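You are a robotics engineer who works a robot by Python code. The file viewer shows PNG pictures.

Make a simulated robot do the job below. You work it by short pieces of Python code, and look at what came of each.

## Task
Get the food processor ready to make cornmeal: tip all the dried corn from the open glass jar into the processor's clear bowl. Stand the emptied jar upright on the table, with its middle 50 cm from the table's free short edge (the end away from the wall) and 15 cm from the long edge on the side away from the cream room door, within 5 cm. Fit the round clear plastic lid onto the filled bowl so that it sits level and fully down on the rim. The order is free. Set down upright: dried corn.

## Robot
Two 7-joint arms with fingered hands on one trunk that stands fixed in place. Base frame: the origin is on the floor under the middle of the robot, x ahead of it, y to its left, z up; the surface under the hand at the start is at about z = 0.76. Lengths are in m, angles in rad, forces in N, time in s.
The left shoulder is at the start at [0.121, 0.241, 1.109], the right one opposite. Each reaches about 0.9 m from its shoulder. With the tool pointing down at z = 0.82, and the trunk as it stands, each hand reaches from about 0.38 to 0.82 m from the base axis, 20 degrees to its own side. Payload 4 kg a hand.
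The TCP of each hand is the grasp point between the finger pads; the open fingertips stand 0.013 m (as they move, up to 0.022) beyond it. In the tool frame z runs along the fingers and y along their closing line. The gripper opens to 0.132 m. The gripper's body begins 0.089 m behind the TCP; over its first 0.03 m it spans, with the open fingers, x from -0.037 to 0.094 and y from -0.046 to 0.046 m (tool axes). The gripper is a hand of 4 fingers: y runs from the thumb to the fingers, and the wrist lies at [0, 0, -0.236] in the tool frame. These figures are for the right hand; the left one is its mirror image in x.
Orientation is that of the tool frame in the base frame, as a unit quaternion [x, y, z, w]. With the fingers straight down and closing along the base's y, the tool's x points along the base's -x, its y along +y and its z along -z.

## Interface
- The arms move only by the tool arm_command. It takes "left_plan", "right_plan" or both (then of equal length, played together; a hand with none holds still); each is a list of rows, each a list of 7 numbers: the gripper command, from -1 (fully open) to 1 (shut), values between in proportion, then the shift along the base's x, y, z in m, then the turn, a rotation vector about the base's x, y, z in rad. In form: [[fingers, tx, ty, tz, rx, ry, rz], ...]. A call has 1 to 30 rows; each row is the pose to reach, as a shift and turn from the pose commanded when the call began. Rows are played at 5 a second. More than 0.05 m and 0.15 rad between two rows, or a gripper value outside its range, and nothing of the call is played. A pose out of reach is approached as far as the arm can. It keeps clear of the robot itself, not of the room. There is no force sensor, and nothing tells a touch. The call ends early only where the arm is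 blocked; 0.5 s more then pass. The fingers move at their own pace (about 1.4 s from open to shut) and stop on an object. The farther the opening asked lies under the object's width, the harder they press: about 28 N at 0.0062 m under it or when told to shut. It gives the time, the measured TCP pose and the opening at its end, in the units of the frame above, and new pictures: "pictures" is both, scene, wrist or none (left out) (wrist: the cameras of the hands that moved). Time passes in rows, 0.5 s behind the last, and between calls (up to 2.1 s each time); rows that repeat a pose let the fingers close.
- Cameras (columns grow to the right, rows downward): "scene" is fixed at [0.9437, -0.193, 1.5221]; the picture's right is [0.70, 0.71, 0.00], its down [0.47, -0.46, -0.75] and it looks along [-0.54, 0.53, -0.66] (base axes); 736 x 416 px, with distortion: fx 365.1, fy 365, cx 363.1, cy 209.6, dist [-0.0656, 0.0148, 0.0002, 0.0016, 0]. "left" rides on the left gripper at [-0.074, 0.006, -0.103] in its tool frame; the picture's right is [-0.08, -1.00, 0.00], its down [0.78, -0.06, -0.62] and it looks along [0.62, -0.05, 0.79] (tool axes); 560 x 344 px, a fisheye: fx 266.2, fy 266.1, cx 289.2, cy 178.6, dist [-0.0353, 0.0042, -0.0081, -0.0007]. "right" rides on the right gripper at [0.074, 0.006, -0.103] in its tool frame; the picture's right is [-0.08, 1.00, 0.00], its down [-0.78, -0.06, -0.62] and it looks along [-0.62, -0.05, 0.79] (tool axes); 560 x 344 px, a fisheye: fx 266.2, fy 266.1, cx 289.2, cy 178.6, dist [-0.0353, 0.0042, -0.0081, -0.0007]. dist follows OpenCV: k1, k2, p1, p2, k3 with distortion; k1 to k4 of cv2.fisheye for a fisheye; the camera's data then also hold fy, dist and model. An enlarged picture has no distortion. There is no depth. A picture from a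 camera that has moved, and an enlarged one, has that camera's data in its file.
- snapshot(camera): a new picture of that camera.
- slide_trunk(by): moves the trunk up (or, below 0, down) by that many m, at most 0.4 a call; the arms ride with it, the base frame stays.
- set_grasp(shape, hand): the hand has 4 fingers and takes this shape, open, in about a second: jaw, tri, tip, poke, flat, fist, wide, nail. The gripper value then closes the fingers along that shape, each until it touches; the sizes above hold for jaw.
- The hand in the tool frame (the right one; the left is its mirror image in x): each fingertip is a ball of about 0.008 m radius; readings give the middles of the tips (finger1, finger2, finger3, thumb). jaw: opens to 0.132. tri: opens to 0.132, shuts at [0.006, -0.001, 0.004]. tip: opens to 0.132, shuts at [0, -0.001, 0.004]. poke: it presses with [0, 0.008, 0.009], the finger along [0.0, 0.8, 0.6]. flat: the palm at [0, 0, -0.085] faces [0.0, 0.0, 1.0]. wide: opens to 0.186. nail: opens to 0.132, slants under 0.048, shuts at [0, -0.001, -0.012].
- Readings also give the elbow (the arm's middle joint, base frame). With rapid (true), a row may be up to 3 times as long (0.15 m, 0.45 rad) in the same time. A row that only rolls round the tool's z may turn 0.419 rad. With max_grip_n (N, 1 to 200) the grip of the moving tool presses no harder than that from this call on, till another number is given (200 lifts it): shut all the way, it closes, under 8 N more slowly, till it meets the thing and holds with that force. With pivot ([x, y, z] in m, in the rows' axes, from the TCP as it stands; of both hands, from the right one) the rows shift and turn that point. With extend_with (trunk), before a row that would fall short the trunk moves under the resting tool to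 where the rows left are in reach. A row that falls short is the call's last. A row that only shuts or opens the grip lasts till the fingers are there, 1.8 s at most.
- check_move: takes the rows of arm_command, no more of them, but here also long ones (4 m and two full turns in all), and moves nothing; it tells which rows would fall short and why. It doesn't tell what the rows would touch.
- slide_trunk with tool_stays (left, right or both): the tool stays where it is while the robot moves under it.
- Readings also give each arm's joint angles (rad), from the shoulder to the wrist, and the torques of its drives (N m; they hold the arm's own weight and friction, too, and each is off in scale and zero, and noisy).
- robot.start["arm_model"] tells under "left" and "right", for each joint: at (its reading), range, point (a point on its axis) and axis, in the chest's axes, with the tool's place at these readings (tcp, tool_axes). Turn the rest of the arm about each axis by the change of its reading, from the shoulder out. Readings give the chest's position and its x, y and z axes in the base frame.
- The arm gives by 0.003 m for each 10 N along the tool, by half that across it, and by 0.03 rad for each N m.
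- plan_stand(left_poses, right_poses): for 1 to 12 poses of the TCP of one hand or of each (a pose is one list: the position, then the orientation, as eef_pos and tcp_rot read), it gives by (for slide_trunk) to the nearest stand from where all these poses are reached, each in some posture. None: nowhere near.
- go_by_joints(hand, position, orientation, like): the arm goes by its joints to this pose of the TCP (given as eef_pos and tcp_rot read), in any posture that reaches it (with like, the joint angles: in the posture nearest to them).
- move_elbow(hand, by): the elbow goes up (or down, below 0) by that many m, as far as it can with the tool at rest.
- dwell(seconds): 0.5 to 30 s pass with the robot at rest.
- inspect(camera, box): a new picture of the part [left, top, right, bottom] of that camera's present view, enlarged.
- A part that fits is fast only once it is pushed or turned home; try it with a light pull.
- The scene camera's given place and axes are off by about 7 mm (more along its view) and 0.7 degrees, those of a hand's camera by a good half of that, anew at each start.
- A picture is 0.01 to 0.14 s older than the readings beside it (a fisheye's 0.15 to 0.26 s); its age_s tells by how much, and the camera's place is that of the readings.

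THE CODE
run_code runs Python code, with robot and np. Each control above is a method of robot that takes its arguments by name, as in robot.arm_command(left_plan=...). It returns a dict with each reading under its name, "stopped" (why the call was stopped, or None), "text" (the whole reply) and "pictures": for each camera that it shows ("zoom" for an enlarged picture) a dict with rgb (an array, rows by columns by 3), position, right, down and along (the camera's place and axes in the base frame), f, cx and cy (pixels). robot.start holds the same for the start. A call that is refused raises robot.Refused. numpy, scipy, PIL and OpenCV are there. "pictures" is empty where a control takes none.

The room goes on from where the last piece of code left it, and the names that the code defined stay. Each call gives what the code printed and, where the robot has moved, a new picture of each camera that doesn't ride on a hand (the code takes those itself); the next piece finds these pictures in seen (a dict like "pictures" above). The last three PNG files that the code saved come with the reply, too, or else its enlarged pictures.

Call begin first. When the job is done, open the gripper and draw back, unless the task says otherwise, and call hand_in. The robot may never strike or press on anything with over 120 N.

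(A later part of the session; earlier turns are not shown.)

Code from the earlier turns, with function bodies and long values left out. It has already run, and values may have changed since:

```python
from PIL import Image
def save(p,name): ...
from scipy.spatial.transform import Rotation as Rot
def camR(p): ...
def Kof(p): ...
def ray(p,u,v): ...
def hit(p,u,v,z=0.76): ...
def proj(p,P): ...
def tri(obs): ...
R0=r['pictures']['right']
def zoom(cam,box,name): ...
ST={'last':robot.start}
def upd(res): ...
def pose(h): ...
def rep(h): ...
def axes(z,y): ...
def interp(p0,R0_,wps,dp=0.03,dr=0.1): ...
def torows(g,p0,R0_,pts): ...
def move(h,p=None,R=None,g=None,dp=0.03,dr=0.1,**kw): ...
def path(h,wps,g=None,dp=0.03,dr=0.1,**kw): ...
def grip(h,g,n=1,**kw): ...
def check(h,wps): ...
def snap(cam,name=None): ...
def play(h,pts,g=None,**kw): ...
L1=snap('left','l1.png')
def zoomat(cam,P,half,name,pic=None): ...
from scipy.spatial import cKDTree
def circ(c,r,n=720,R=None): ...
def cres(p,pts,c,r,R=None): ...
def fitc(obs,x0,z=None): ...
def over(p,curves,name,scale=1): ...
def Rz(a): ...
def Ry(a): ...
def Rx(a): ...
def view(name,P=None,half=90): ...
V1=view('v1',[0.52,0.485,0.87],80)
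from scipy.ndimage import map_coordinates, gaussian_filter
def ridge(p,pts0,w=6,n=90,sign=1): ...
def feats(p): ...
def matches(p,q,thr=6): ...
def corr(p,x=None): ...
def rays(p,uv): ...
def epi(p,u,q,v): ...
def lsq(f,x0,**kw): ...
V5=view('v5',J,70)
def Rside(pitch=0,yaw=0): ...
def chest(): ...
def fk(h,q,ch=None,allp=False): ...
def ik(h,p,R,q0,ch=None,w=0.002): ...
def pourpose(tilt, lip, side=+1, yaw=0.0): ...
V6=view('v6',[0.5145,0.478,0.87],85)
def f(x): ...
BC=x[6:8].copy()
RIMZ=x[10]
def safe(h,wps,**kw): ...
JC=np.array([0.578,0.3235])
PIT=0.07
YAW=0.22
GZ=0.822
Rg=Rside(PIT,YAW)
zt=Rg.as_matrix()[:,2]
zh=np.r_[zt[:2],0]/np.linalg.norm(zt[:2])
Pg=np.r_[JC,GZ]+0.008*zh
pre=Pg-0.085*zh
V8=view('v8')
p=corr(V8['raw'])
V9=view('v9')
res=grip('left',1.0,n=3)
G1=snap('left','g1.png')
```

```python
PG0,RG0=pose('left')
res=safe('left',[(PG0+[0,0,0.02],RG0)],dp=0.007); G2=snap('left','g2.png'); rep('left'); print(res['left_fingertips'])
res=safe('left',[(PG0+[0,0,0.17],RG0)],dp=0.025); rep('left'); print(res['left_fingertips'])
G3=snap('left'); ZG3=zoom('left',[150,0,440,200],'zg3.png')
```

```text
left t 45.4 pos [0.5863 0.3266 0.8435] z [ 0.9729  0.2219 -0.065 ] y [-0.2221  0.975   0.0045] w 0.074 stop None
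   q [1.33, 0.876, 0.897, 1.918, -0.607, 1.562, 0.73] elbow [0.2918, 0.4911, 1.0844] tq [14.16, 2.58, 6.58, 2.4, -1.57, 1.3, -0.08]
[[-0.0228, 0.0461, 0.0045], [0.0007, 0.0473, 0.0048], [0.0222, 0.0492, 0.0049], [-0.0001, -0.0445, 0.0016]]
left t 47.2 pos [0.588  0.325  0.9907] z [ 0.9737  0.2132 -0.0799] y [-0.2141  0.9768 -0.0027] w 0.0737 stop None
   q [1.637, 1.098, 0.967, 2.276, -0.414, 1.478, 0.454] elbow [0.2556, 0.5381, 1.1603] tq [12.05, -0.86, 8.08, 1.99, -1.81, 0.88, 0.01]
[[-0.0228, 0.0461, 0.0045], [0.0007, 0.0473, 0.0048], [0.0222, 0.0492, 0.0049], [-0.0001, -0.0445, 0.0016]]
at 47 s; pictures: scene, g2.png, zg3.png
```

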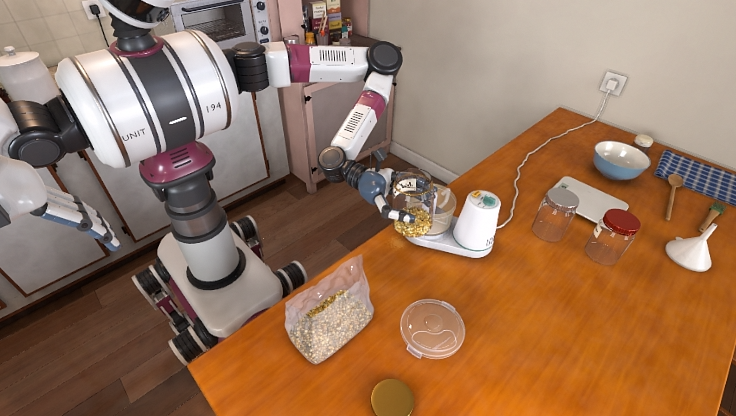

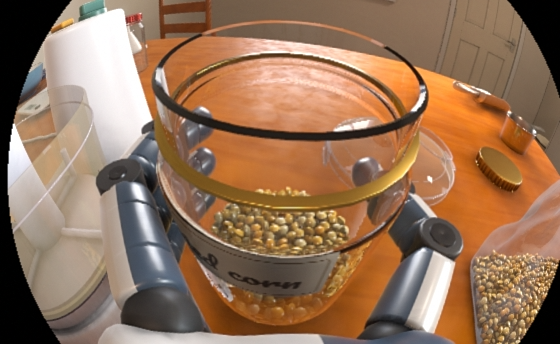

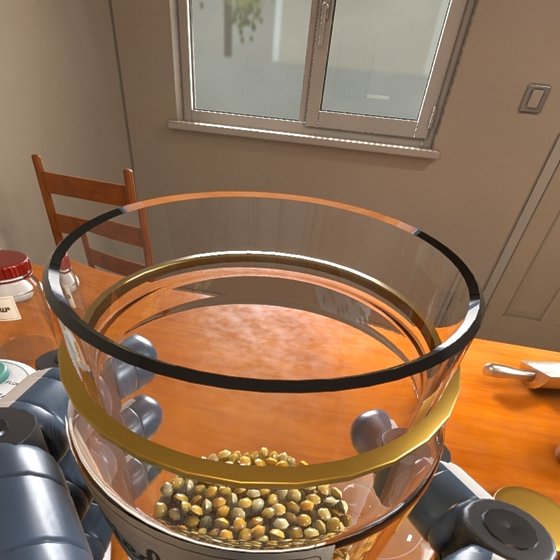

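```python
Zs=zoom('scene',[360,150,460,250],'zs.png')
def totool(p,h='left',ps=None):
    P,R=ps or pose(h); q=dict(corr(p)); q['position']=R.inv().apply(q['position']-P)
    for k in ('right','down','along'): q[k]=R.inv().apply(q[k])
    return q
def alignz(a):
    a=np.array(a,float);a/=np.linalg.norm(a); v=np.cross([0,0,1.],a); s=np.linalg.norm(v)
    return Rot.from_rotvec(v/s*np.arctan2(s,a[2])) if s>1e-9 else Rot.identity()
def fitjar(p,rim,x0=None,r=0.0375):
    def f(x): return cres(p,rim,x[:3],r,alignz([-1,x[3]*10,x[4]*10]))
    x,s=lsq(f,np.array([-0.07,0,-0.03,0,-0.02]) if x0 is None else x0); a=np.array([-1,x[3]*10,x[4]*10]); return x[:3],a/np.linalg.norm(a),np.sqrt(np.mean(s.fun**2))
rim=[(260,195),(170,199),(100,218),(62,247),(51,280),(75,320),(130,356),(200,379),(280,386),(360,381),(430,362),(468,333),(477,298),(455,258),(415,232),(340,205)]
T3=totool(ZG3)
m,a,e=fitjar(T3,rim); print(m,a,e,np.degrees(np.arctan2(a[2],-a[0])), 'nominal',Rg.inv().apply(np.r_[JC,0.892]-Pg),Rg.inv().apply([0,0,1]))
print('centre at grip level',m-a*0.07)
def jarcurves(m,a):
    R=alignz(a); return [circ(m,0.0375,60,R),circ(m-a*0.032,0.044,60,R),circ(m-a*0.128,0.044,60,R)]
over(totool(G3),jarcurves(m,a),'o.png',2)
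P,R=pose('left')
over(Zs,[P+R.apply(c) for c in jarcurves(m,a)]+[P+R.apply(ST['last']['left_fingertips'])],'o2.png')
```

```text
[-0.0624  0.0033 -0.0281] [-0.9824  0.012  -0.1866] 0.7821510966100335 -10.757806539624916 nominal [-0.0693 -0.     -0.0129] [-0.9976  0.     -0.0699]
centre at grip level [ 0.0064  0.0025 -0.0151]
at 47 s; pictures: zs.png, o.png, o2.png
```

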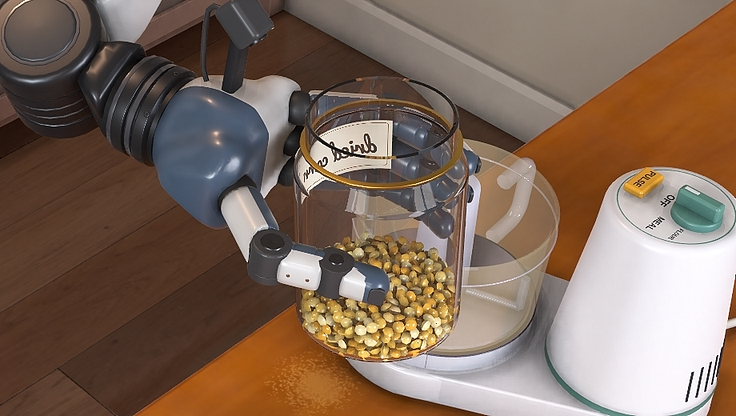

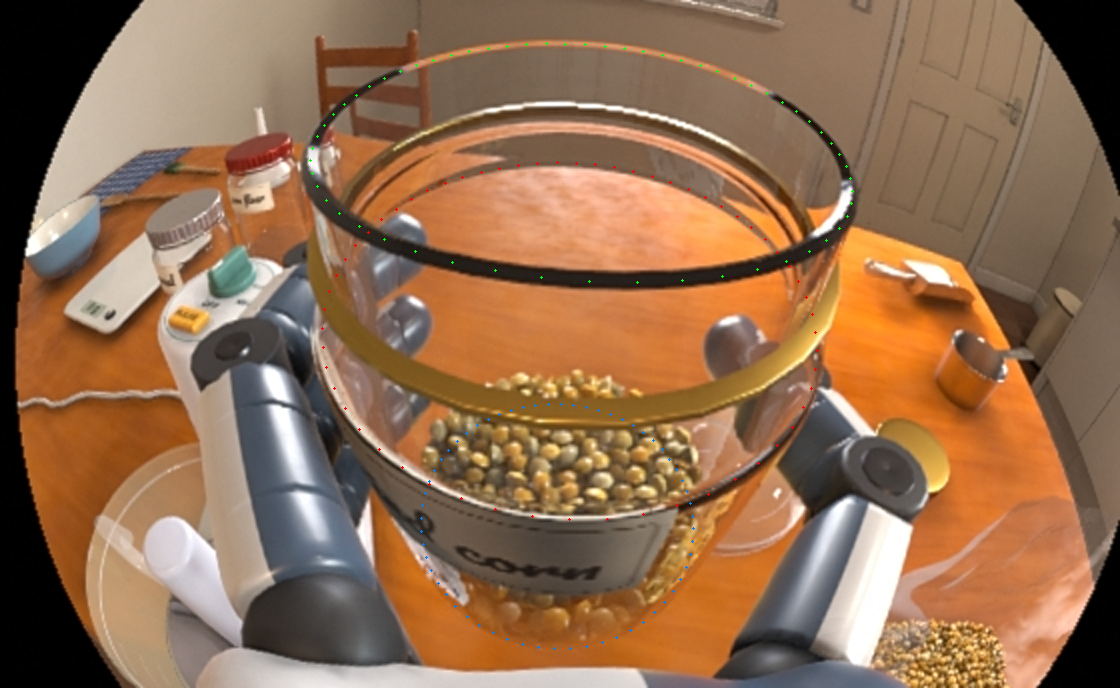

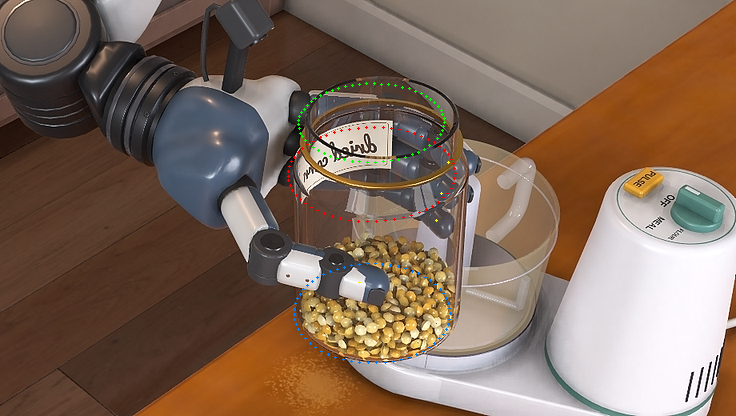

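```python
res=upd(robot.dwell(seconds=3)); rep('left'); print(res['left_fingertips'])
G4=snap('left')
a_=np.hstack([G2['rgb'],G3['rgb']]); b_=np.hstack([G4['rgb'],np.clip(np.abs(G4['rgb'].astype(int)-G3['rgb'])*3,0,255).astype(np.uint8)])
Image.fromarray(np.vstack([a_,b_])).save('o.png')
for nm,pic,ps,pp in (('V9',V9['raw'],V9['pose'],[(186,38),(215,23),(290,14),(360,26),(412,58),(360,54),(300,46),(230,48)]),('G1',G1,(PG0,RG0),[(181,43),(215,23),(290,17),(360,28),(416,68),(370,69),(300,62),(225,56)])):
    print(nm,fitjar(totool(pic,ps=ps),pp))
```

```text
left t 50.2 pos [0.588  0.3251 0.9903] z [ 0.9742  0.2118 -0.0783] y [-0.2126  0.9771 -0.0015] w 0.0737 stop None
   q [1.635, 1.096, 0.967, 2.274, -0.417, 1.48, 0.456] elbow [0.2556, 0.5381, 1.1603] tq [12.51, -0.36, 8.12, 2.39, -1.8, 0.8, 0.02]
[[-0.0228, 0.0461, 0.0045], [0.0007, 0.0473, 0.0048], [0.0222, 0.0492, 0.0049], [-0.0001, -0.0445, 0.0016]]
V9 (array([-0.0706, -0.0026, -0.0182]), array([-0.9987,  0.0359, -0.0354]), np.float64(1.9570496336549985))
G1 (array([-0.069 , -0.0014, -0.0188]), array([-0.9978,  0.0135, -0.0652]), np.float64(0.4793740877611361))
at 50 s; pictures: scene, o.png
```

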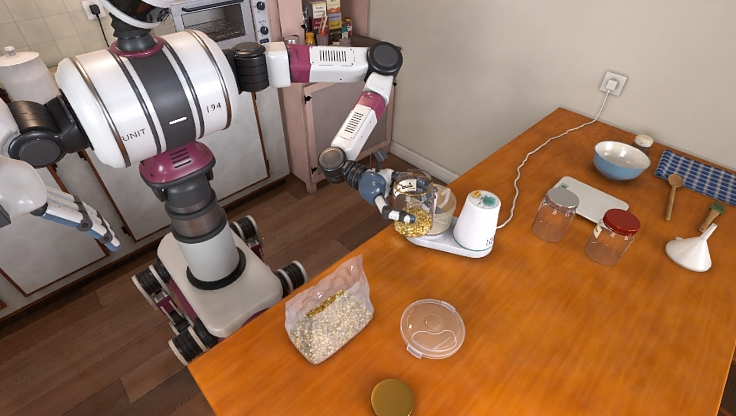

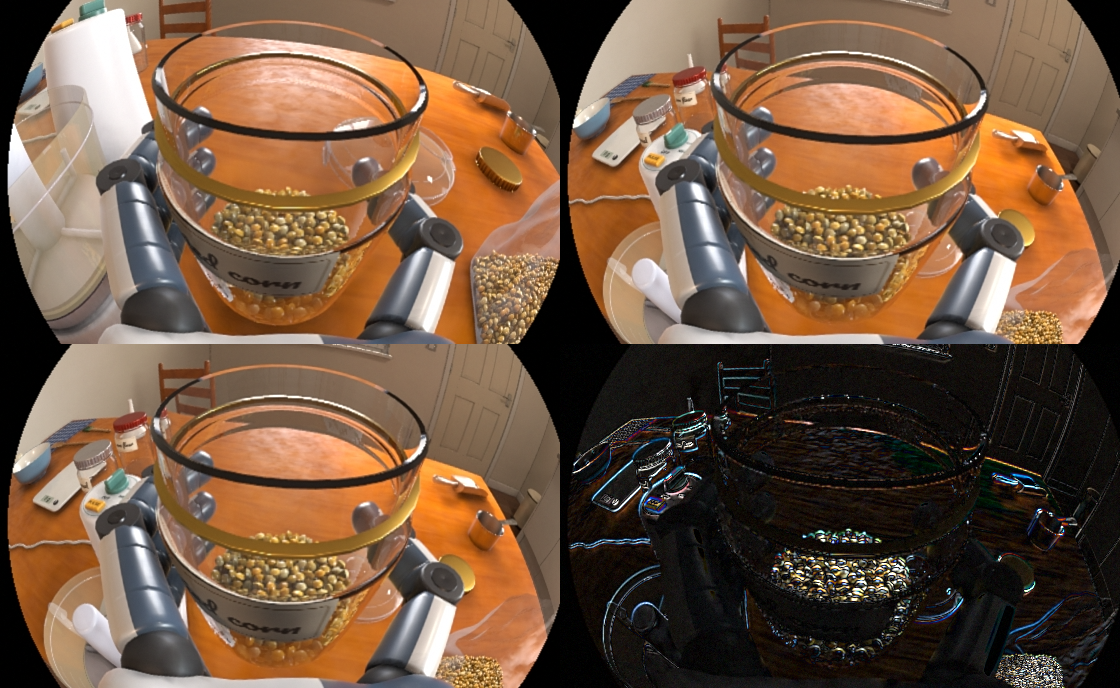

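```python
JM,JA=m.copy(),a.copy()
def jarframe():
    f_=np.array([0,0,1.]);f_-=JA*(f_@JA);f_/=np.linalg.norm(f_); return Rot.from_matrix(np.c_[f_,np.cross(JA,f_),JA])
def pour(th,lip,psi=0.45,yaw=0.0):
    Fj=jarframe(); R=Rz(yaw)*Rx(np.radians(th))*Rz(-psi)*Fj.inv()
    lip_t=JM+0.0375*Fj.apply([np.sin(psi),-np.cos(psi),0])
    return np.array(lip)-R.apply(lip_t),R
def boxpts(lo,hi,n=6): return np.array(np.meshgrid(*[np.linspace(l,h,n) for l,h in zip(lo,hi)])).reshape(3,-1).T
def seg(a,b,n=8): return np.linspace(a,b,n)
def parts():
    R=alignz(JA)
    jar=np.vstack([circ(JM-JA*s,0.039 if s<0.012 else 0.044,48,R) for s in (0,0.006,0.013,0.02,0.035,0.05,0.07,0.09,0.11,0.132)])
    cam=boxpts([-0.10,-0.02,-0.135],[-0.06,0.03,-0.089])
    thumb=np.vstack([seg([0,-0.0445,0.002],[0,-0.064,-0.04]),seg([0,-0.064,-0.04],[0,-0.035,-0.09])])
    body=boxpts([-0.04,-0.046,-0.2],[0.04,0.046,-0.089])
    return dict(jar=(jar,0),cam=(cam,0),thumb=(thumb,0.014),body=(body,0))
hd=np.array([-0.34,0.94])
ENV=dict(bowl=np.vstack([circ(np.r_[BC,z_],0.068,120) for z_ in np.arange(0.80,0.886,0.006)]),
 spin=np.vstack([circ(np.r_[BC,0.898],r_,30) for r_ in (0,0.007,0.014)]),
 handle=np.array([np.r_[BC+hd*r_+np.array([0.94,0.34])*w_,0.868] for r_ in np.linspace(0.068,0.104,8) for w_ in (-0.006,0.006)]),
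 tower=np.vstack([circ([0.655,0.532,z_],r_,60) for z_,r_ in ((0.935,0.02),(0.925,0.035),(0.92,0.044),(0.9,0.047),(0.87,0.05))]))
TR={k:cKDTree(v) for k,v in ENV.items()}
def clear(p,R):
    o={}
    for n,(P,r_) in parts().items():
        W=p+R.apply(P); d={k:t.query(W)[0].min()-r_ for k,t in TR.items()}; k=min(d,key=d.get); o[n]=(k,round(d[k],3))
    return o
print(tri([(corr(V1['wide']),143,201),(corr(V6['raw']),232,110)]), tri([(corr(V1['wide']),135,88),(corr(V6['raw']),238,93)]))
LZ=lambda t: np.interp(t,[0,40,60,70,80,90,100,110,120,130,140,150,160,170],[1.08,1.02,0.975,0.952,0.932,0.916,0.905,0.901,0.900,0.902,0.906,0.913,0.92,0.928])
for psi,yaw in ((0.45,-0.1),):
    q=np.array(ST['last']['left_joint angles'])
    for t in (0,40,60,70,80,90,100,110,120,130,140,150,160,170):
        lip=np.r_[BC+Rz(yaw).apply([-0.004,0.041,0])[:2],LZ(t)]
        p,R=pour(t,lip,psi,yaw); q,e=ik('left',p,R,q)
        print(t,p.round(3),R.as_matrix()[:,2].round(2),q.round(2),round(e,4),clear(p,R))
```

```text
(array([0.6123, 0.5317, 0.9265]), [array([ 2.6924, -0.2503]), array([-0.8979, -0.2202])]) (array([0.6523, 0.5305, 0.9327]), [array([-0.4866,  0.0227]), array([0.1247, 0.0289])])
0 [0.531 0.546 1.013] [ 0.84 -0.51 -0.19] [ 2.01  1.77  0.94  1.55 -0.01 -0.72 -0.25] 0.0001 {'jar': ('spin', np.float64(0.054)), 'cam': ('bowl', np.float64(0.209)), 'thumb': ('spin', np.float64(0.102)), 'body': ('bowl', np.float64(0.118))}
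40 [0.535 0.582 0.987] [ 0.86 -0.29 -0.42] [ 1.88  1.79  1.13  1.65 -0.56 -0.48 -0.36] 0.0 {'jar': ('handle', np.float64(0.059)), 'cam': ('bowl', np.float64(0.173)), 'thumb': ('bowl', np.float64(0.063)), 'body': ('handle', np.float64(0.115))}
60 [0.536 0.59  0.966] [ 0.88 -0.14 -0.46] [ 1.71  1.79  1.23  1.75 -0.89 -0.25 -0.34] 0.0 {'jar': ('bowl', np.float64(0.059)), 'cam': ('bowl', np.float64(0.134)), 'thumb': ('bowl', np.float64(0.039)), 'body': ('handle', np.float64(0.107))}
70 [0.536 0.59  0.956] [ 0.88 -0.06 -0.47] [ 1.36  1.78  1.47  1.81 -1.21 -0.08 -0.12] 0.0002 {'jar': ('bowl', np.float64(0.048)), 'cam': ('bowl', np.float64(0.112)), 'thumb': ('bowl', np.float64(0.032)), 'body': ('bowl', np.float64(0.091))}
80 [0.535 0.588 0.948] [ 0.89  0.02 -0.45] [ 0.7   1.79  1.97  1.87 -0.73  0.16 -0.66] 0.0002 {'jar': ('bowl', np.float64(0.036)), 'cam': ('bowl', np.float64(0.092)), 'thumb': ('handle', np.float64(0.027)), 'body': ('bowl', np.float64(0.074))}
90 [0.535 0.584 0.944] [ 0.9   0.1  -0.43] [ 0.54  1.79  2.08  1.93 -0.58  0.33 -0.95] 0.0 {'jar': ('bowl', np.float64(0.026)), 'cam': ('bowl', np.float64(0.071)), 'thumb': ('handle', np.float64(0.022)), 'body': ('bowl', np.float64(0.061))}
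100 [0.534 0.579 0.944] [ 0.91  0.17 -0.39] [ 0.46  1.78  2.13  1.98 -0.51  0.49 -1.17] 0.0 {'jar': ('bowl', np.float64(0.019)), 'cam': ('bowl', np.float64(0.051)), 'thumb': ('handle', np.float64(0.023)), 'body': ('bowl', np.float64(0.052))}
110 [0.534 0.571 0.95 ] [ 0.91  0.23 -0.34] [ 0.42  1.77  2.16  2.04 -0.48  0.64 -1.37] 0.0 {'jar': ('bowl', np.float64(0.019)), 'cam': ('bowl', np.float64(0.037)), 'thumb': ('handle', np.float64(0.029)), 'body': ('bowl', np.float64(0.048))}
120 [0.533 0.562 0.958] [ 0.92  0.29 -0.28] [ 0.4   1.74  2.18  2.09 -0.48  0.79 -1.56] 0.0 {'jar': ('bowl', np.float64(0.021)), 'cam': ('bowl', np.float64(0.026)), 'thumb': ('handle', np.float64(0.038)), 'body': ('bowl', np.float64(0.047))}
130 [0.532 0.551 0.966] [ 0.92  0.33 -0.21] [ 0.38  1.7   2.19  2.13 -0.51  0.92 -1.73] 0.0 {'jar': ('bowl', np.float64(0.025)), 'cam': ('bowl', np.float64(0.017)), 'thumb': ('bowl', np.float64(0.046)), 'body': ('bowl', np.float64(0.047))}
140 [0.531 0.539 0.975] [ 0.92  0.36 -0.13] [ 0.37  1.66  2.19  2.16 -0.57  1.04 -1.9 ] 0.0 {'jar': ('spin', np.float64(0.029)), 'cam': ('bowl', np.float64(0.011)), 'thumb': ('bowl', np.float64(0.055)), 'body': ('bowl', np.float64(0.049))}
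150 [0.529 0.527 0.985] [ 0.93  0.37 -0.05] [ 0.36  1.62  2.19  2.18 -0.64  1.14 -2.07] 0.0 {'jar': ('spin', np.float64(0.031)), 'cam': ('bowl', np.float64(0.008)), 'thumb': ('bowl', np.float64(0.066)), 'body': ('bowl', np.float64(0.053))}
160 [0.528 0.514 0.992] [0.93 0.37 0.03] [ 0.36  1.57  2.18  2.19 -0.73  1.22 -2.23] 0.0 {'jar': ('spin', np.float64(0.035)), 'cam': ('bowl', np.float64(0.006)), 'thumb': ('bowl', np.float64(0.077)), 'body': ('bowl', np.float64(0.057))}
170 [0.527 0.502 0.998] [0.93 0.36 0.11] [ 0.35  1.53  2.17  2.18 -0.83  1.28 -2.38] 0.0 {'jar': ('spin', np.float64(0.04)), 'cam': ('bowl', np.float64(0.004)), 'thumb': ('bowl', np.float64(0.087)), 'body': ('bowl', np.float64(0.061))}
at 50 s; pictures: none, as the robot has not moved
```

```python
LZ=lambda t: np.interp(t,[0,40,60,70,80,90,100,110,120,130,140,150,160,170],[1.08,1.02,0.975,0.952,0.932,0.915,0.904,0.900,0.900,0.903,0.910,0.918,0.926,0.934])
YW=lambda t: np.interp(t,[0,60,100],[0.5,0.25,0.05])
def PP(t,dz=0):
    yaw=YW(t); lip=np.r_[BC+Rz(yaw).apply([-0.003,0.041,0])[:2],LZ(t)+dz]; return pour(t,lip,0.45,yaw)
q=np.array(ST['last']['left_joint angles'])
for t in (0,20,40,60,70,80,90,100,110,120,130,140,150,160,170):
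    p,R=PP(t); q,e=ik('left',p,R,q)
    print(t,p.round(3),q.round(2),round(e,4),[(k,v[0],float(v[1])) for k,v in clear(p,R).items()])
P,R=pose('left')
check('left',[(P+[0,0,0.04],R)]+[PP(t) for t in range(0,171,10)])
res=safe('left',[(P+[0,0,0.04],R),PP(0)],dp=0.02,dr=0.06); rep('left')
if res and not res.get('bad'):
    res=safe('left',[PP(t) for t in range(5,71,5)],dp=0.02,dr=0.07); rep('left')
upd(robot.dwell(seconds=0.5))
H1=snap('left','h1.png'); Zs=zoom('scene',[385,130,495,240],'zs.png')
```

```text
0 [0.491 0.544 1.013] [ 1.66  1.98  1.16  2.16 -0.76  0.31  0.58] 0.0001 [('jar', 'spin', 0.054), ('cam', 'bowl', 0.209), ('thumb', 'spin', 0.102), ('body', 'bowl', 0.117)]
20 [0.488 0.565 0.997] [ 1.31  1.95  1.46  2.1  -0.65  0.24  0.27] 0.0 [('jar', 'bowl', 0.042), ('cam', 'bowl', 0.192), ('thumb', 'spin', 0.079), ('body', 'bowl', 0.114)]
40 [0.49  0.581 0.987] [ 0.9   1.95  1.79  2.08 -0.5   0.27 -0.09] 0.0001 [('jar', 'handle', 0.05), ('cam', 'bowl', 0.172), ('thumb', 'bowl', 0.063), ('body', 'bowl', 0.121)]
60 [0.497 0.59  0.966] [ 0.6   1.93  2.01  2.06 -0.38  0.39 -0.47] 0.0 [('jar', 'handle', 0.055), ('cam', 'bowl', 0.134), ('thumb', 'bowl', 0.039), ('body', 'bowl', 0.107)]
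70 [0.503 0.591 0.956] [ 0.48  1.9   2.1   2.06 -0.35  0.46 -0.66] 0.0 [('jar', 'bowl', 0.048), ('cam', 'bowl', 0.112), ('thumb', 'bowl', 0.032), ('body', 'bowl', 0.09)]
80 [0.509 0.59  0.948] [ 0.39  1.88  2.17  2.06 -0.33  0.54 -0.85] 0.0 [('jar', 'bowl', 0.036), ('cam', 'bowl', 0.092), ('thumb', 'handle', 0.026), ('body', 'bowl', 0.074)]
90 [0.515 0.586 0.943] [ 0.32  1.84  2.23  2.06 -0.33  0.62 -1.04] 0.0 [('jar', 'bowl', 0.026), ('cam', 'bowl', 0.07), ('thumb', 'handle', 0.021), ('body', 'bowl', 0.06)]
100 [0.52  0.58  0.943] [ 0.27  1.81  2.28  2.08 -0.34  0.71 -1.22] 0.0 [('jar', 'bowl', 0.018), ('cam', 'bowl', 0.05), ('thumb', 'handle', 0.021), ('body', 'bowl', 0.051)]
110 [0.521 0.573 0.949] [ 0.24  1.77  2.32  2.12 -0.32  0.86 -1.43] 0.0 [('jar', 'bowl', 0.018), ('cam', 'bowl', 0.037), ('thumb', 'handle', 0.028), ('body', 'bowl', 0.047)]
120 [0.521 0.563 0.958] [ 0.22  1.72  2.36  2.16 -0.33  1.   -1.63] 0.0 [('jar', 'bowl', 0.021), ('cam', 'bowl', 0.026), ('thumb', 'handle', 0.039), ('body', 'bowl', 0.046)]
130 [0.522 0.553 0.967] [ 0.21  1.66  2.38  2.19 -0.37  1.12 -1.83] 0.0 [('jar', 'bowl', 0.026), ('cam', 'bowl', 0.018), ('thumb', 'bowl', 0.047), ('body', 'bowl', 0.048)]
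140 [0.522 0.541 0.979] [ 0.22  1.6   2.39  2.21 -0.43  1.23 -2.03] 0.0 [('jar', 'spin', 0.03), ('cam', 'bowl', 0.015), ('thumb', 'bowl', 0.058), ('body', 'bowl', 0.052)]
150 [0.523 0.529 0.99 ] [ 0.23  1.54  2.39  2.23 -0.51  1.31 -2.22] 0.0 [('jar', 'spin', 0.034), ('cam', 'bowl', 0.013), ('thumb', 'bowl', 0.071), ('body', 'bowl', 0.057)]
160 [0.523 0.516 0.998] [ 0.24  1.48  2.38  2.23 -0.62  1.37 -2.4 ] 0.0 [('jar', 'spin', 0.039), ('cam', 'bowl', 0.011), ('thumb', 'bowl', 0.083), ('body', 'bowl', 0.062)]
170 [0.524 0.504 1.004] [ 0.25  1.42  2.35  2.21 -0.73  1.41 -2.57] 0.0 [('jar', 'spin', 0.045), ('cam', 'bowl', 0.009), ('thumb', 'bowl', 0.093), ('body', 'bowl', 0.067)]
every row is in reach
left fingertips at the last pose, as now bent (base frame): [[0.553, 0.464, 0.989], [0.551, 0.464, 1.012], [0.547, 0.465, 1.035], [0.504, 0.542, 0.999]]
left t 53.5 pos [0.49   0.5444 1.0147] z [ 0.9811  0.054  -0.1856] y [-0.0529  0.9985  0.0106] w 0.0736 stop None
   q [1.848, 2.026, 1.044, 2.164, -0.534, 0.253, 0.302] elbow [-0.0463, 0.5602, 1.1461] tq [2.1, -3.72, 10.4, 2.98, -0.44, 0.65, -0.1]
left t 59.5 pos [0.5029 0.591  0.9559] z [ 0.8597  0.2045 -0.4681] y [0.3718 0.3781 0.8479] w 0.0738 stop None
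   q [0.579, 1.89, 2.033, 2.059, -0.286, 0.445, -0.744] elbow [0.0496, 0.5783, 1.2616] tq [5.06, 14.88, 9.14, -0.51, -0.66, 0.96, -0.08]
at 60 s; pictures: scene, h1.png, zs.png
```

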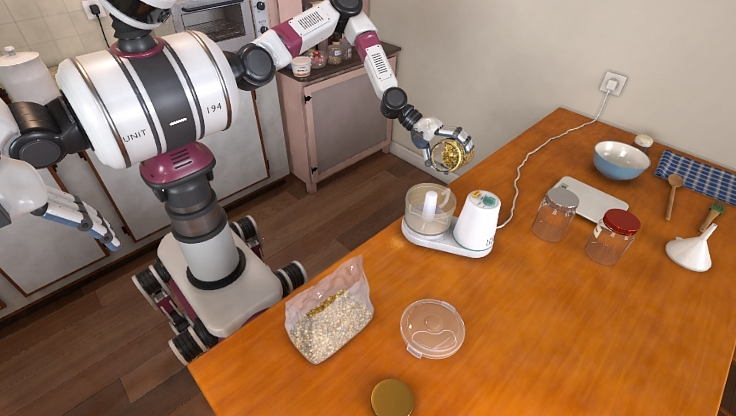

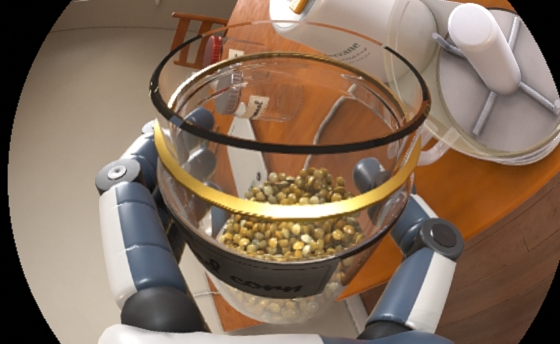

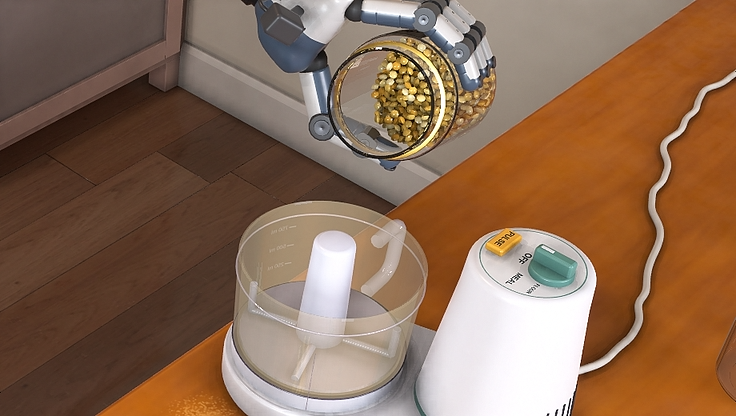

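```python
def rimpts(pT,m,a,w=10):
    # dark-ridge search along the predicted rim
    uv=proj(pT,circ(m,0.0375,72,alignz(a))); g=gaussian_filter(pT['rgb'].astype(float).mean(2),1.0); out=[]
    s=np.arange(-w,w+.01,0.5)
    for i in range(72):
        t=uv[(i+1)%72]-uv[i-1]; t/=np.linalg.norm(t); n=np.array([-t[1],t[0]]); P=uv[i]
        F=lambda o: map_coordinates(g,[P[1]+(s+o)*n[1],P[0]+(s+o)*n[0]],order=1,mode='nearest')
        pr=np.minimum(F(-8)-F(0),F(8)-F(0)); k=pr.argmax()
        if pr[k]>20 and F(0)[k]<70 and 0<k<len(s)-1: out.append(P+s[k]*n)
    return np.array(out)
def remeasure(name='zg.png'):
    Z=zoom('left',[150,0,440,200],name); T=totool(Z); rp=rimpts(T,JM,JA)
    m,a,e=fitjar(T,rp,np.r_[JM,JA[1]/-JA[0]/10,JA[2]/-JA[0]/10]); print(len(rp),m,a,e,'was',JM,JA)
    over(T,[circ(m,0.0375,60,alignz(a))],name); return m,a
m,a=remeasure()
res=safe('left',[PP(t) for t in np.arange(72.5,90.1,2.5)],dp=0.02,dr=0.07); rep('left')
upd(robot.dwell(seconds=0.5))
H1=snap('left','h1.png'); Zs=zoom('scene',[385,140,485,240],'zs.png')
```

```text
26 [-0.0624  0.0012 -0.0287] [-0.9813  0.0166 -0.1919] 1.2090467771207372 was [-0.0624  0.0033 -0.0281] [-0.9824  0.012  -0.1866]
left t 62.4 pos [0.5149 0.5867 0.9415] z [ 0.8619  0.2704 -0.4291] y [0.4389 0.0264 0.8982] w 0.0725 stop None
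   q [0.452, 1.822, 2.131, 2.066, -0.3, 0.607, -1.105] elbow [0.0711, 0.5791, 1.245] tq [6.19, 15.45, 8.46, -0.16, -0.96, 0.87, -0.02]
at 63 s; pictures: scene, zg.png, h1.png, zs.png
```

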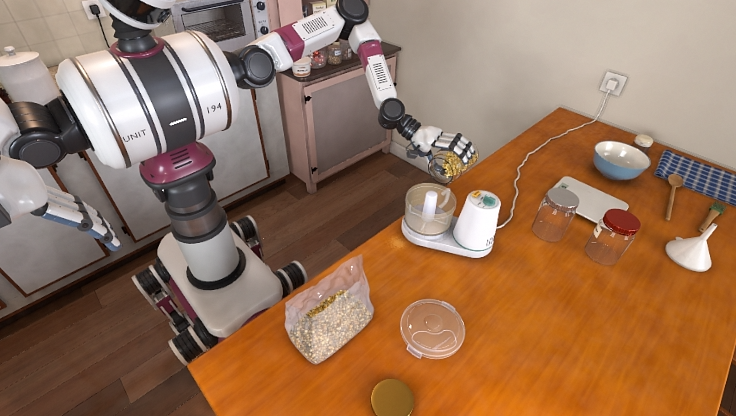

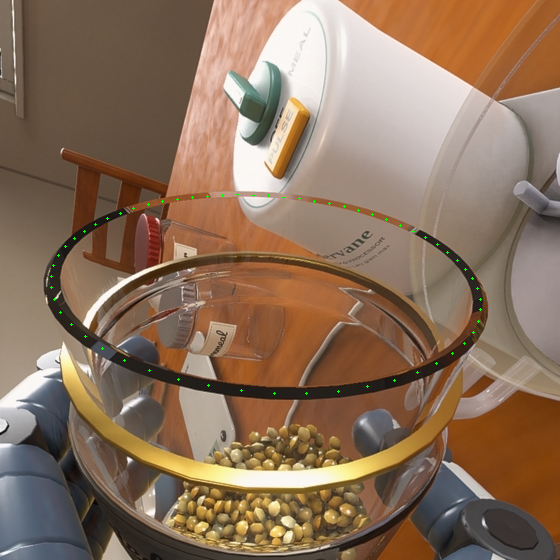

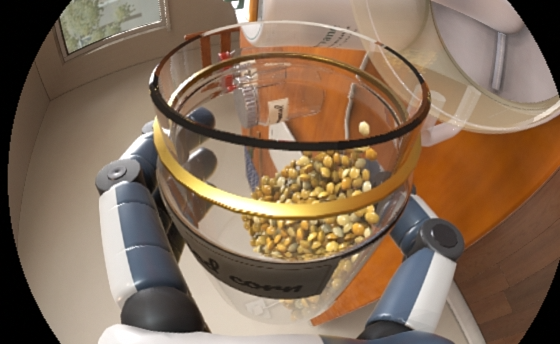

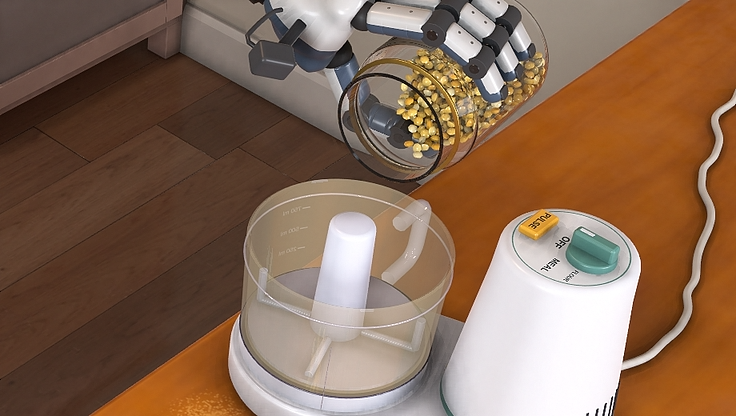

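```python
JM,JA=m.copy(),a.copy()
m,a=remeasure()
P,R=pose('left'); rimW=P+R.apply(circ(m,0.0375,72,alignz(a))); lip=rimW[rimW[:,2].argmin()]; print('lip',lip,lip[:2]-BC)
over(Zs,[rimW,circ(np.r_[BC,RIMZ],0.067,90),circ(np.r_[BC,0.898],0.012,20),seg(lip,lip-[0,0,0.1],21)],'o2.png')
over(corr(H1),[rimW,circ(np.r_[BC,RIMZ],0.067,90),circ(np.r_[BC,0.898],0.012,20),seg(lip,lip-[0,0,0.1],21)],'o.png',2)
```

```text
35 [-0.063   0.0026 -0.0301] [-0.9812  0.0309 -0.1905] 1.2824638748075563 was [-0.0624  0.0012 -0.0287] [-0.9813  0.0166 -0.1919]
lip [0.5072 0.5175 0.9134] [-0.0079  0.0392]
at 63 s; pictures: zg.png, o2.png, o.png
```

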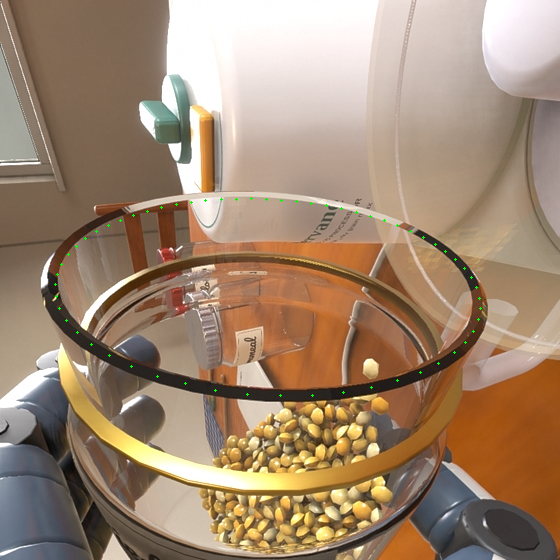

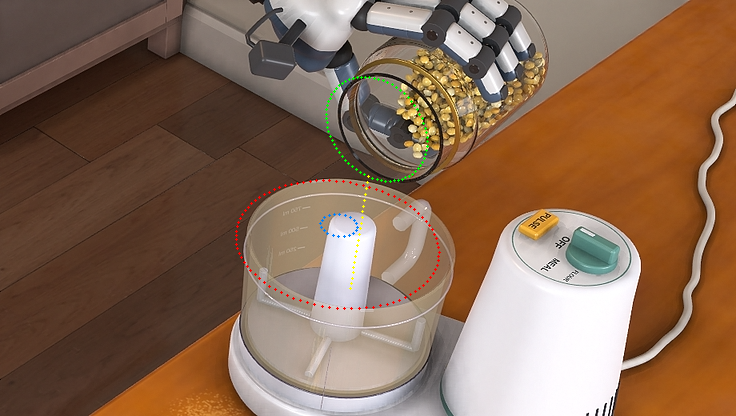

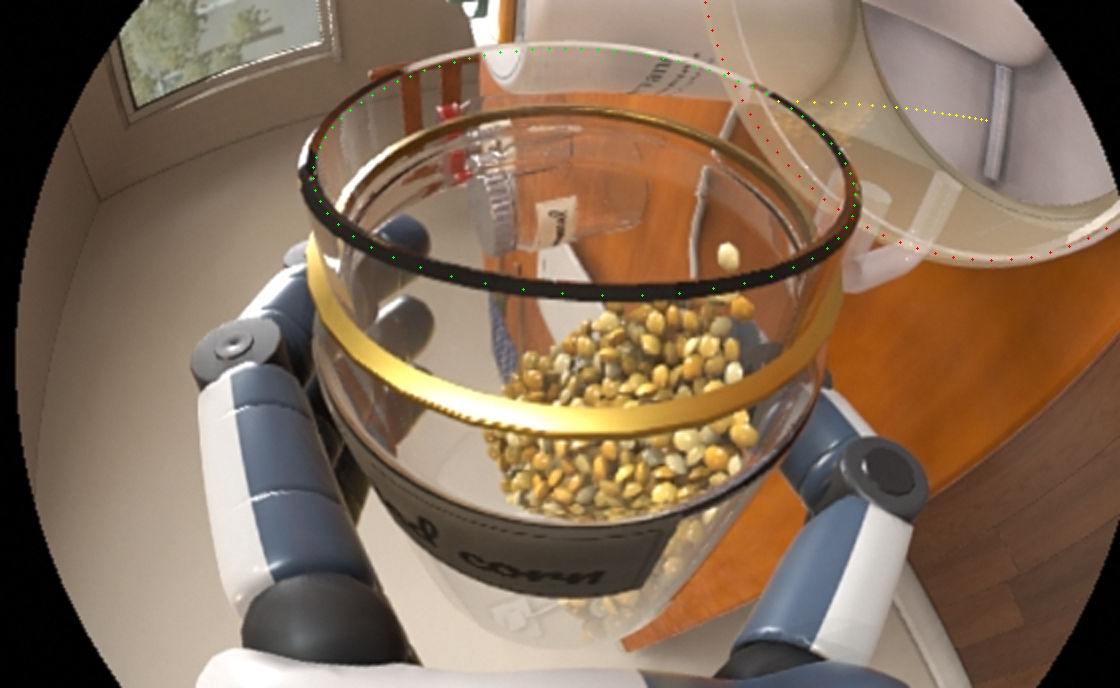

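```python
LZ=lambda t: np.interp(t,[0,40,60,70,80,90,96,102,110,120,130,140,150,160,170],[1.08,1.02,0.975,0.952,0.932,0.915,0.904,0.898,0.897,0.897,0.901,0.909,0.917,0.925,0.933])
def tiltto(t0,t1,step=1.0,dz=0):
    ts=np.linspace(t0,t1,int(round(abs(t1-t0)/step))+1)[1:]
    res=play('left',[PP(t,dz) for t in ts]); rep('left'); upd(robot.dwell(seconds=0.7))
    global H1,Zs
    H1=snap('left','h1.png'); Zs=zoom('scene',[385,145,485,250],'zs.png')
tiltto(90,106,1.0)
```

```text
left t 66.5 pos [0.5213 0.5758 0.9459] z [ 0.8664  0.35   -0.3561] y [ 0.4513 -0.2439  0.8584] w 0.0725 stop None
   q [0.407, 1.756, 2.185, 2.107, -0.305, 0.803, -1.419] elbow [0.0807, 0.5828, 1.2239] tq [6.28, 14.63, 9.01, 0.5, -1.09, 0.94, -0.05]
at 67 s; pictures: scene, h1.png, zs.png
```

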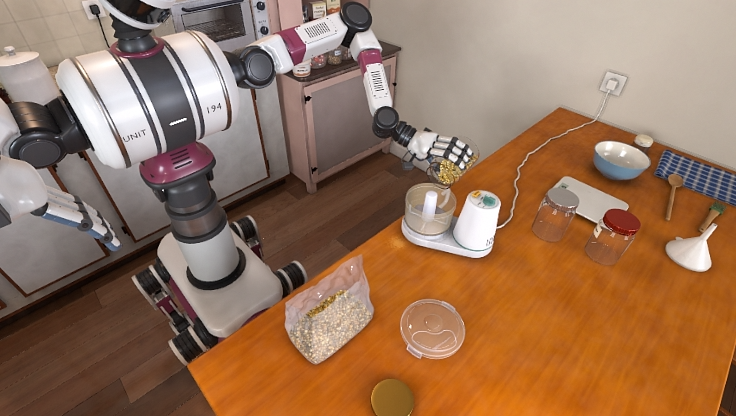

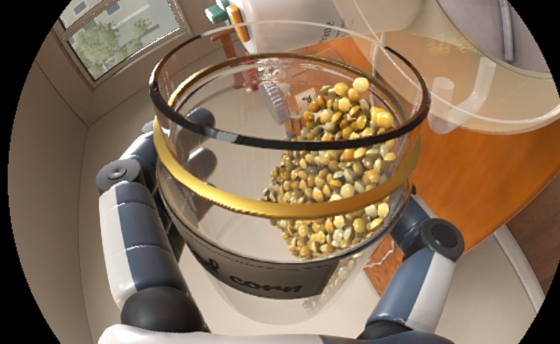

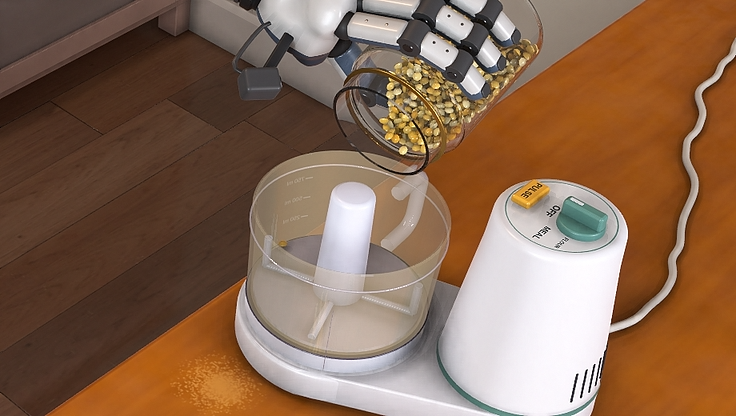

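```python
tiltto(106,118,0.6)
```

```text
left t 73.8 pos [0.5219 0.5635 0.9539] z [ 0.8644  0.4158 -0.2827] y [ 0.4562 -0.4123  0.7886] w 0.0726 stop None
   q [0.499, 1.7, 2.115, 2.161, -0.321, 0.967, -1.656] elbow [0.0862, 0.585, 1.2037] tq [7.55, 14.81, 8.78, 1.3, -1.31, 0.95, -0.03]
at 75 s; pictures: scene, h1.png, zs.png
```

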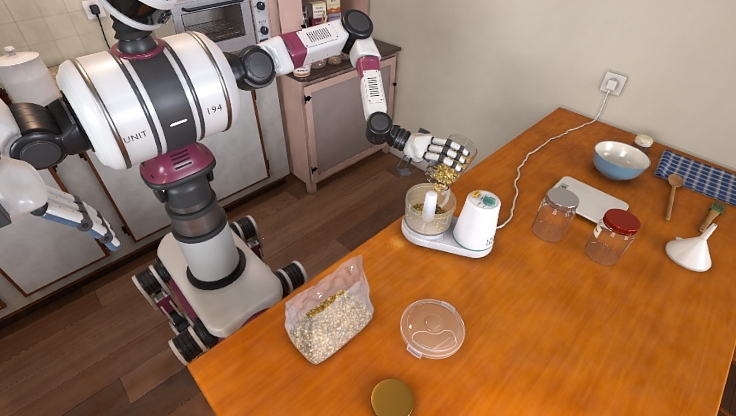

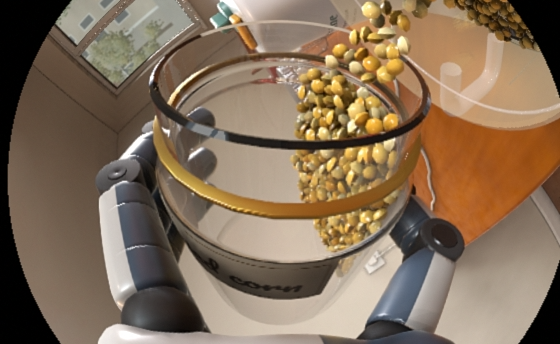

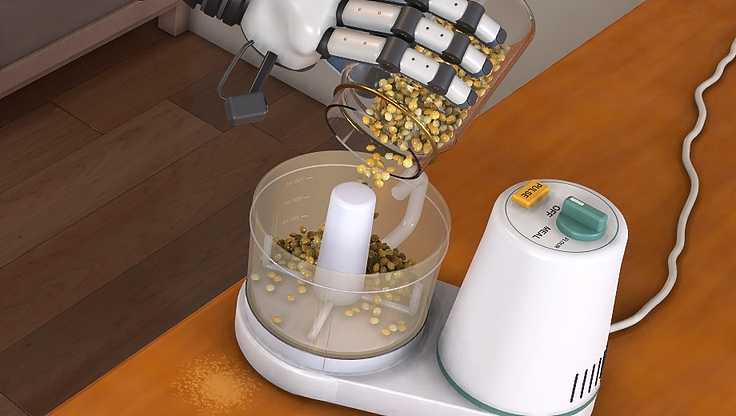

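```python
tiltto(118,132,0.5)
```

```text
left t 81.9 pos [0.5212 0.5489 0.9712] z [ 0.8616  0.4707 -0.1902] y [ 0.4686 -0.5932  0.6547] w 0.0726 stop None
   q [0.511, 1.641, 2.114, 2.206, -0.375, 1.143, -1.911] elbow [0.0909, 0.5845, 1.1863] tq [6.49, 13.05, 7.71, 1.28, -1.36, 0.8, -0.03]
at 83 s; pictures: scene, h1.png, zs.png
```

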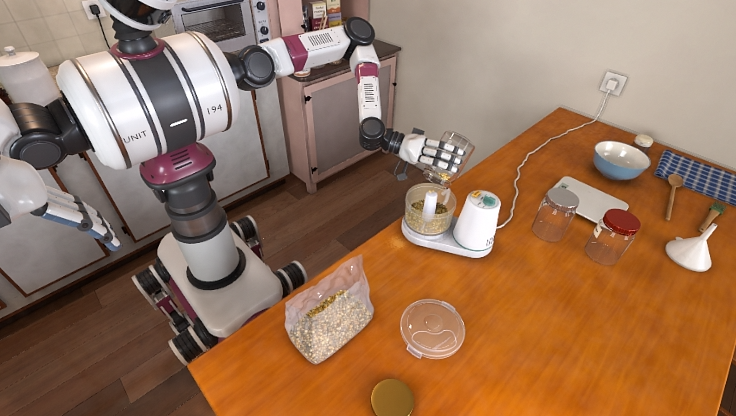

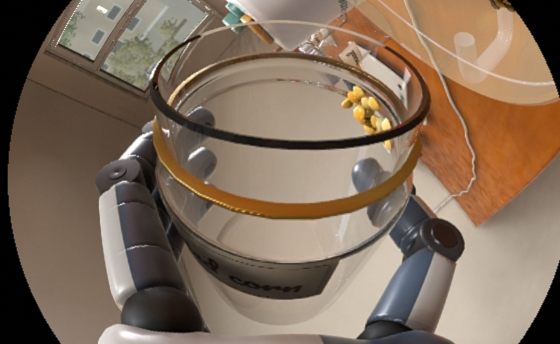

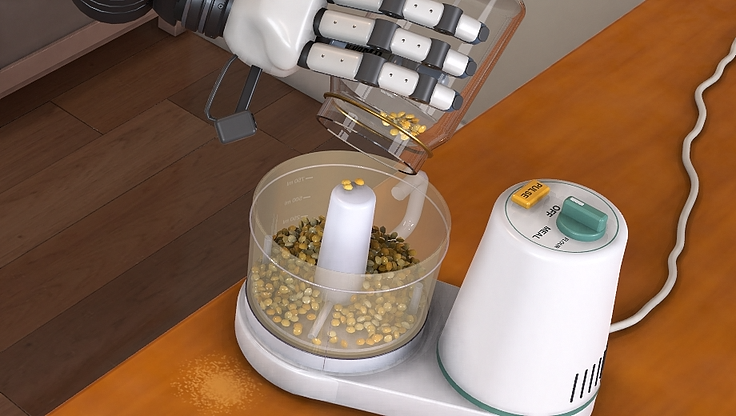

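```python
tiltto(132,155,0.8)
```

```text
left t 88.8 pos [0.5269 0.5225 0.9932] z [ 0.8618  0.5072 -0.0072] y [ 0.4746 -0.8013  0.3641] w 0.0726 stop None
   q [0.539, 1.52, 2.077, 2.227, -0.559, 1.356, -2.304] elbow [0.1079, 0.5843, 1.1451] tq [7.08, 12.24, 7.85, 2.05, -1.54, 0.82, 0.06]
at 90 s; pictures: scene, h1.png, zs.png
```

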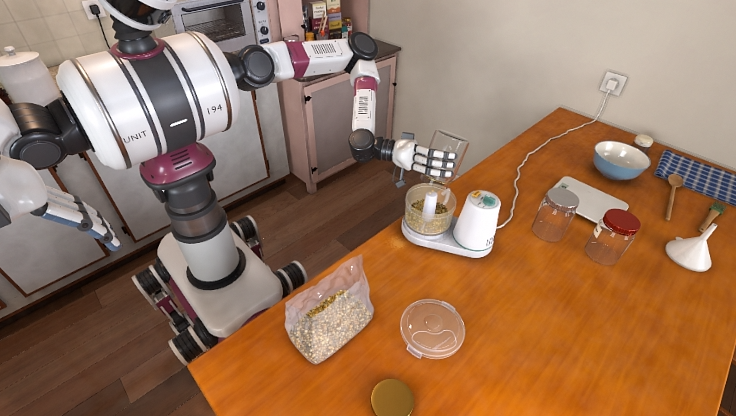

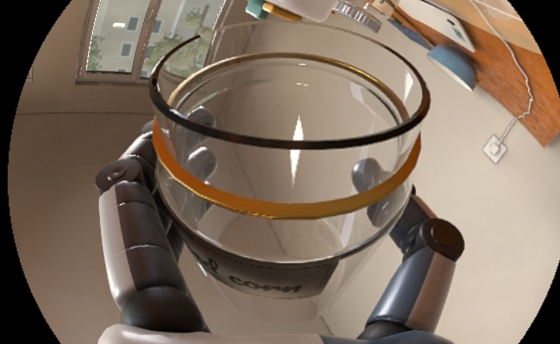

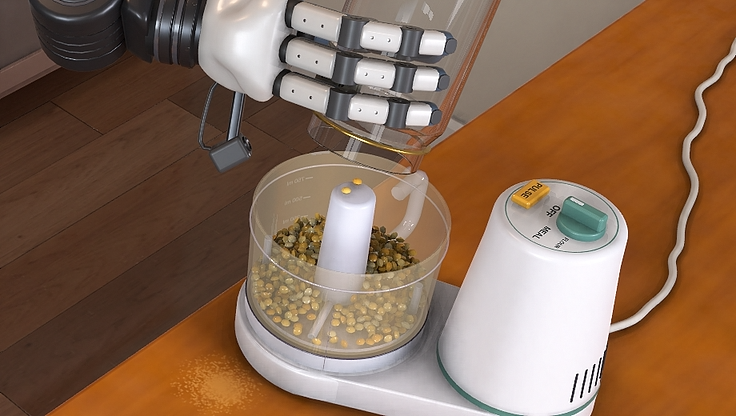

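```python
res=safe('left',[PP(155,0.03)]+[PP(t,0.03 if t>60 else 0.03*t/60) for t in range(150,-1,-10)],dp=0.02,dr=0.1); rep('left')
upd(robot.dwell(seconds=0.5))
m,a=remeasure()
H1=snap('left','h1.png')
for nm,p,uvs in (('L1',L1,[(534,60),(513,130),(485,185),(300,222),(100,212)]),('V5',V5['raw'],[(541,80),(100,165),(240,175),(330,178)]),('R0',R0,[(170,18),(241,266),(197,150)])):
    for uv in uvs: print(nm,uv,hit(corr(p) if nm!='R0' else p,*uv))
over(corr(L1),[seg([0.425,-0.208,0.76],[1.2,-0.208,0.76],60),seg([0.425,-0.208,0.76],[0.425,1.2,0.76],90)],'o.png',2)
```

```text
left t 97.3 pos [0.4926 0.5483 1.0142] z [ 0.9801  0.0495 -0.1924] y [-0.0462  0.9987  0.0215] w 0.0725 stop None
   q [2.039, 2.08, 0.96, 2.152, -0.03, 0.202, -0.267] elbow [-0.0501, 0.553, 1.1122] tq [1.92, -5.93, 9.64, 2.75, -0.41, -0.48, 0.0]
25 [-0.063  -0.0005 -0.0279] [-0.9709 -0.022  -0.2384] 3.841037159350306 was [-0.0624  0.0012 -0.0287] [-0.9813  0.0166 -0.1919]
L1 (534, 60) [ 0.8778 -0.2085  0.76  ]
L1 (513, 130) [ 0.7162 -0.2102  0.76  ]
L1 (485, 185) [ 0.5715 -0.2038  0.76  ]
L1 (300, 222) [0.4441 0.2031 0.76  ]
L1 (100, 212) [0.407 0.698 0.76 ]
V5 (541, 80) [ 0.732  -0.2105  0.76  ]
V5 (100, 165) [0.4298 0.6916 0.76  ]
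V5 (240, 175) [0.4278 0.379  0.76  ]
V5 (330, 178) [0.4345 0.2184 0.76  ]
R0 (170, 18) [ 0.4257 -0.2042  0.76  ]
R0 (241, 266) [ 1.2461 -0.2035  0.76  ]
R0 (197, 150) [ 0.749  -0.2136  0.76  ]
at 98 s; pictures: scene, zg.png, h1.png, o.png
```

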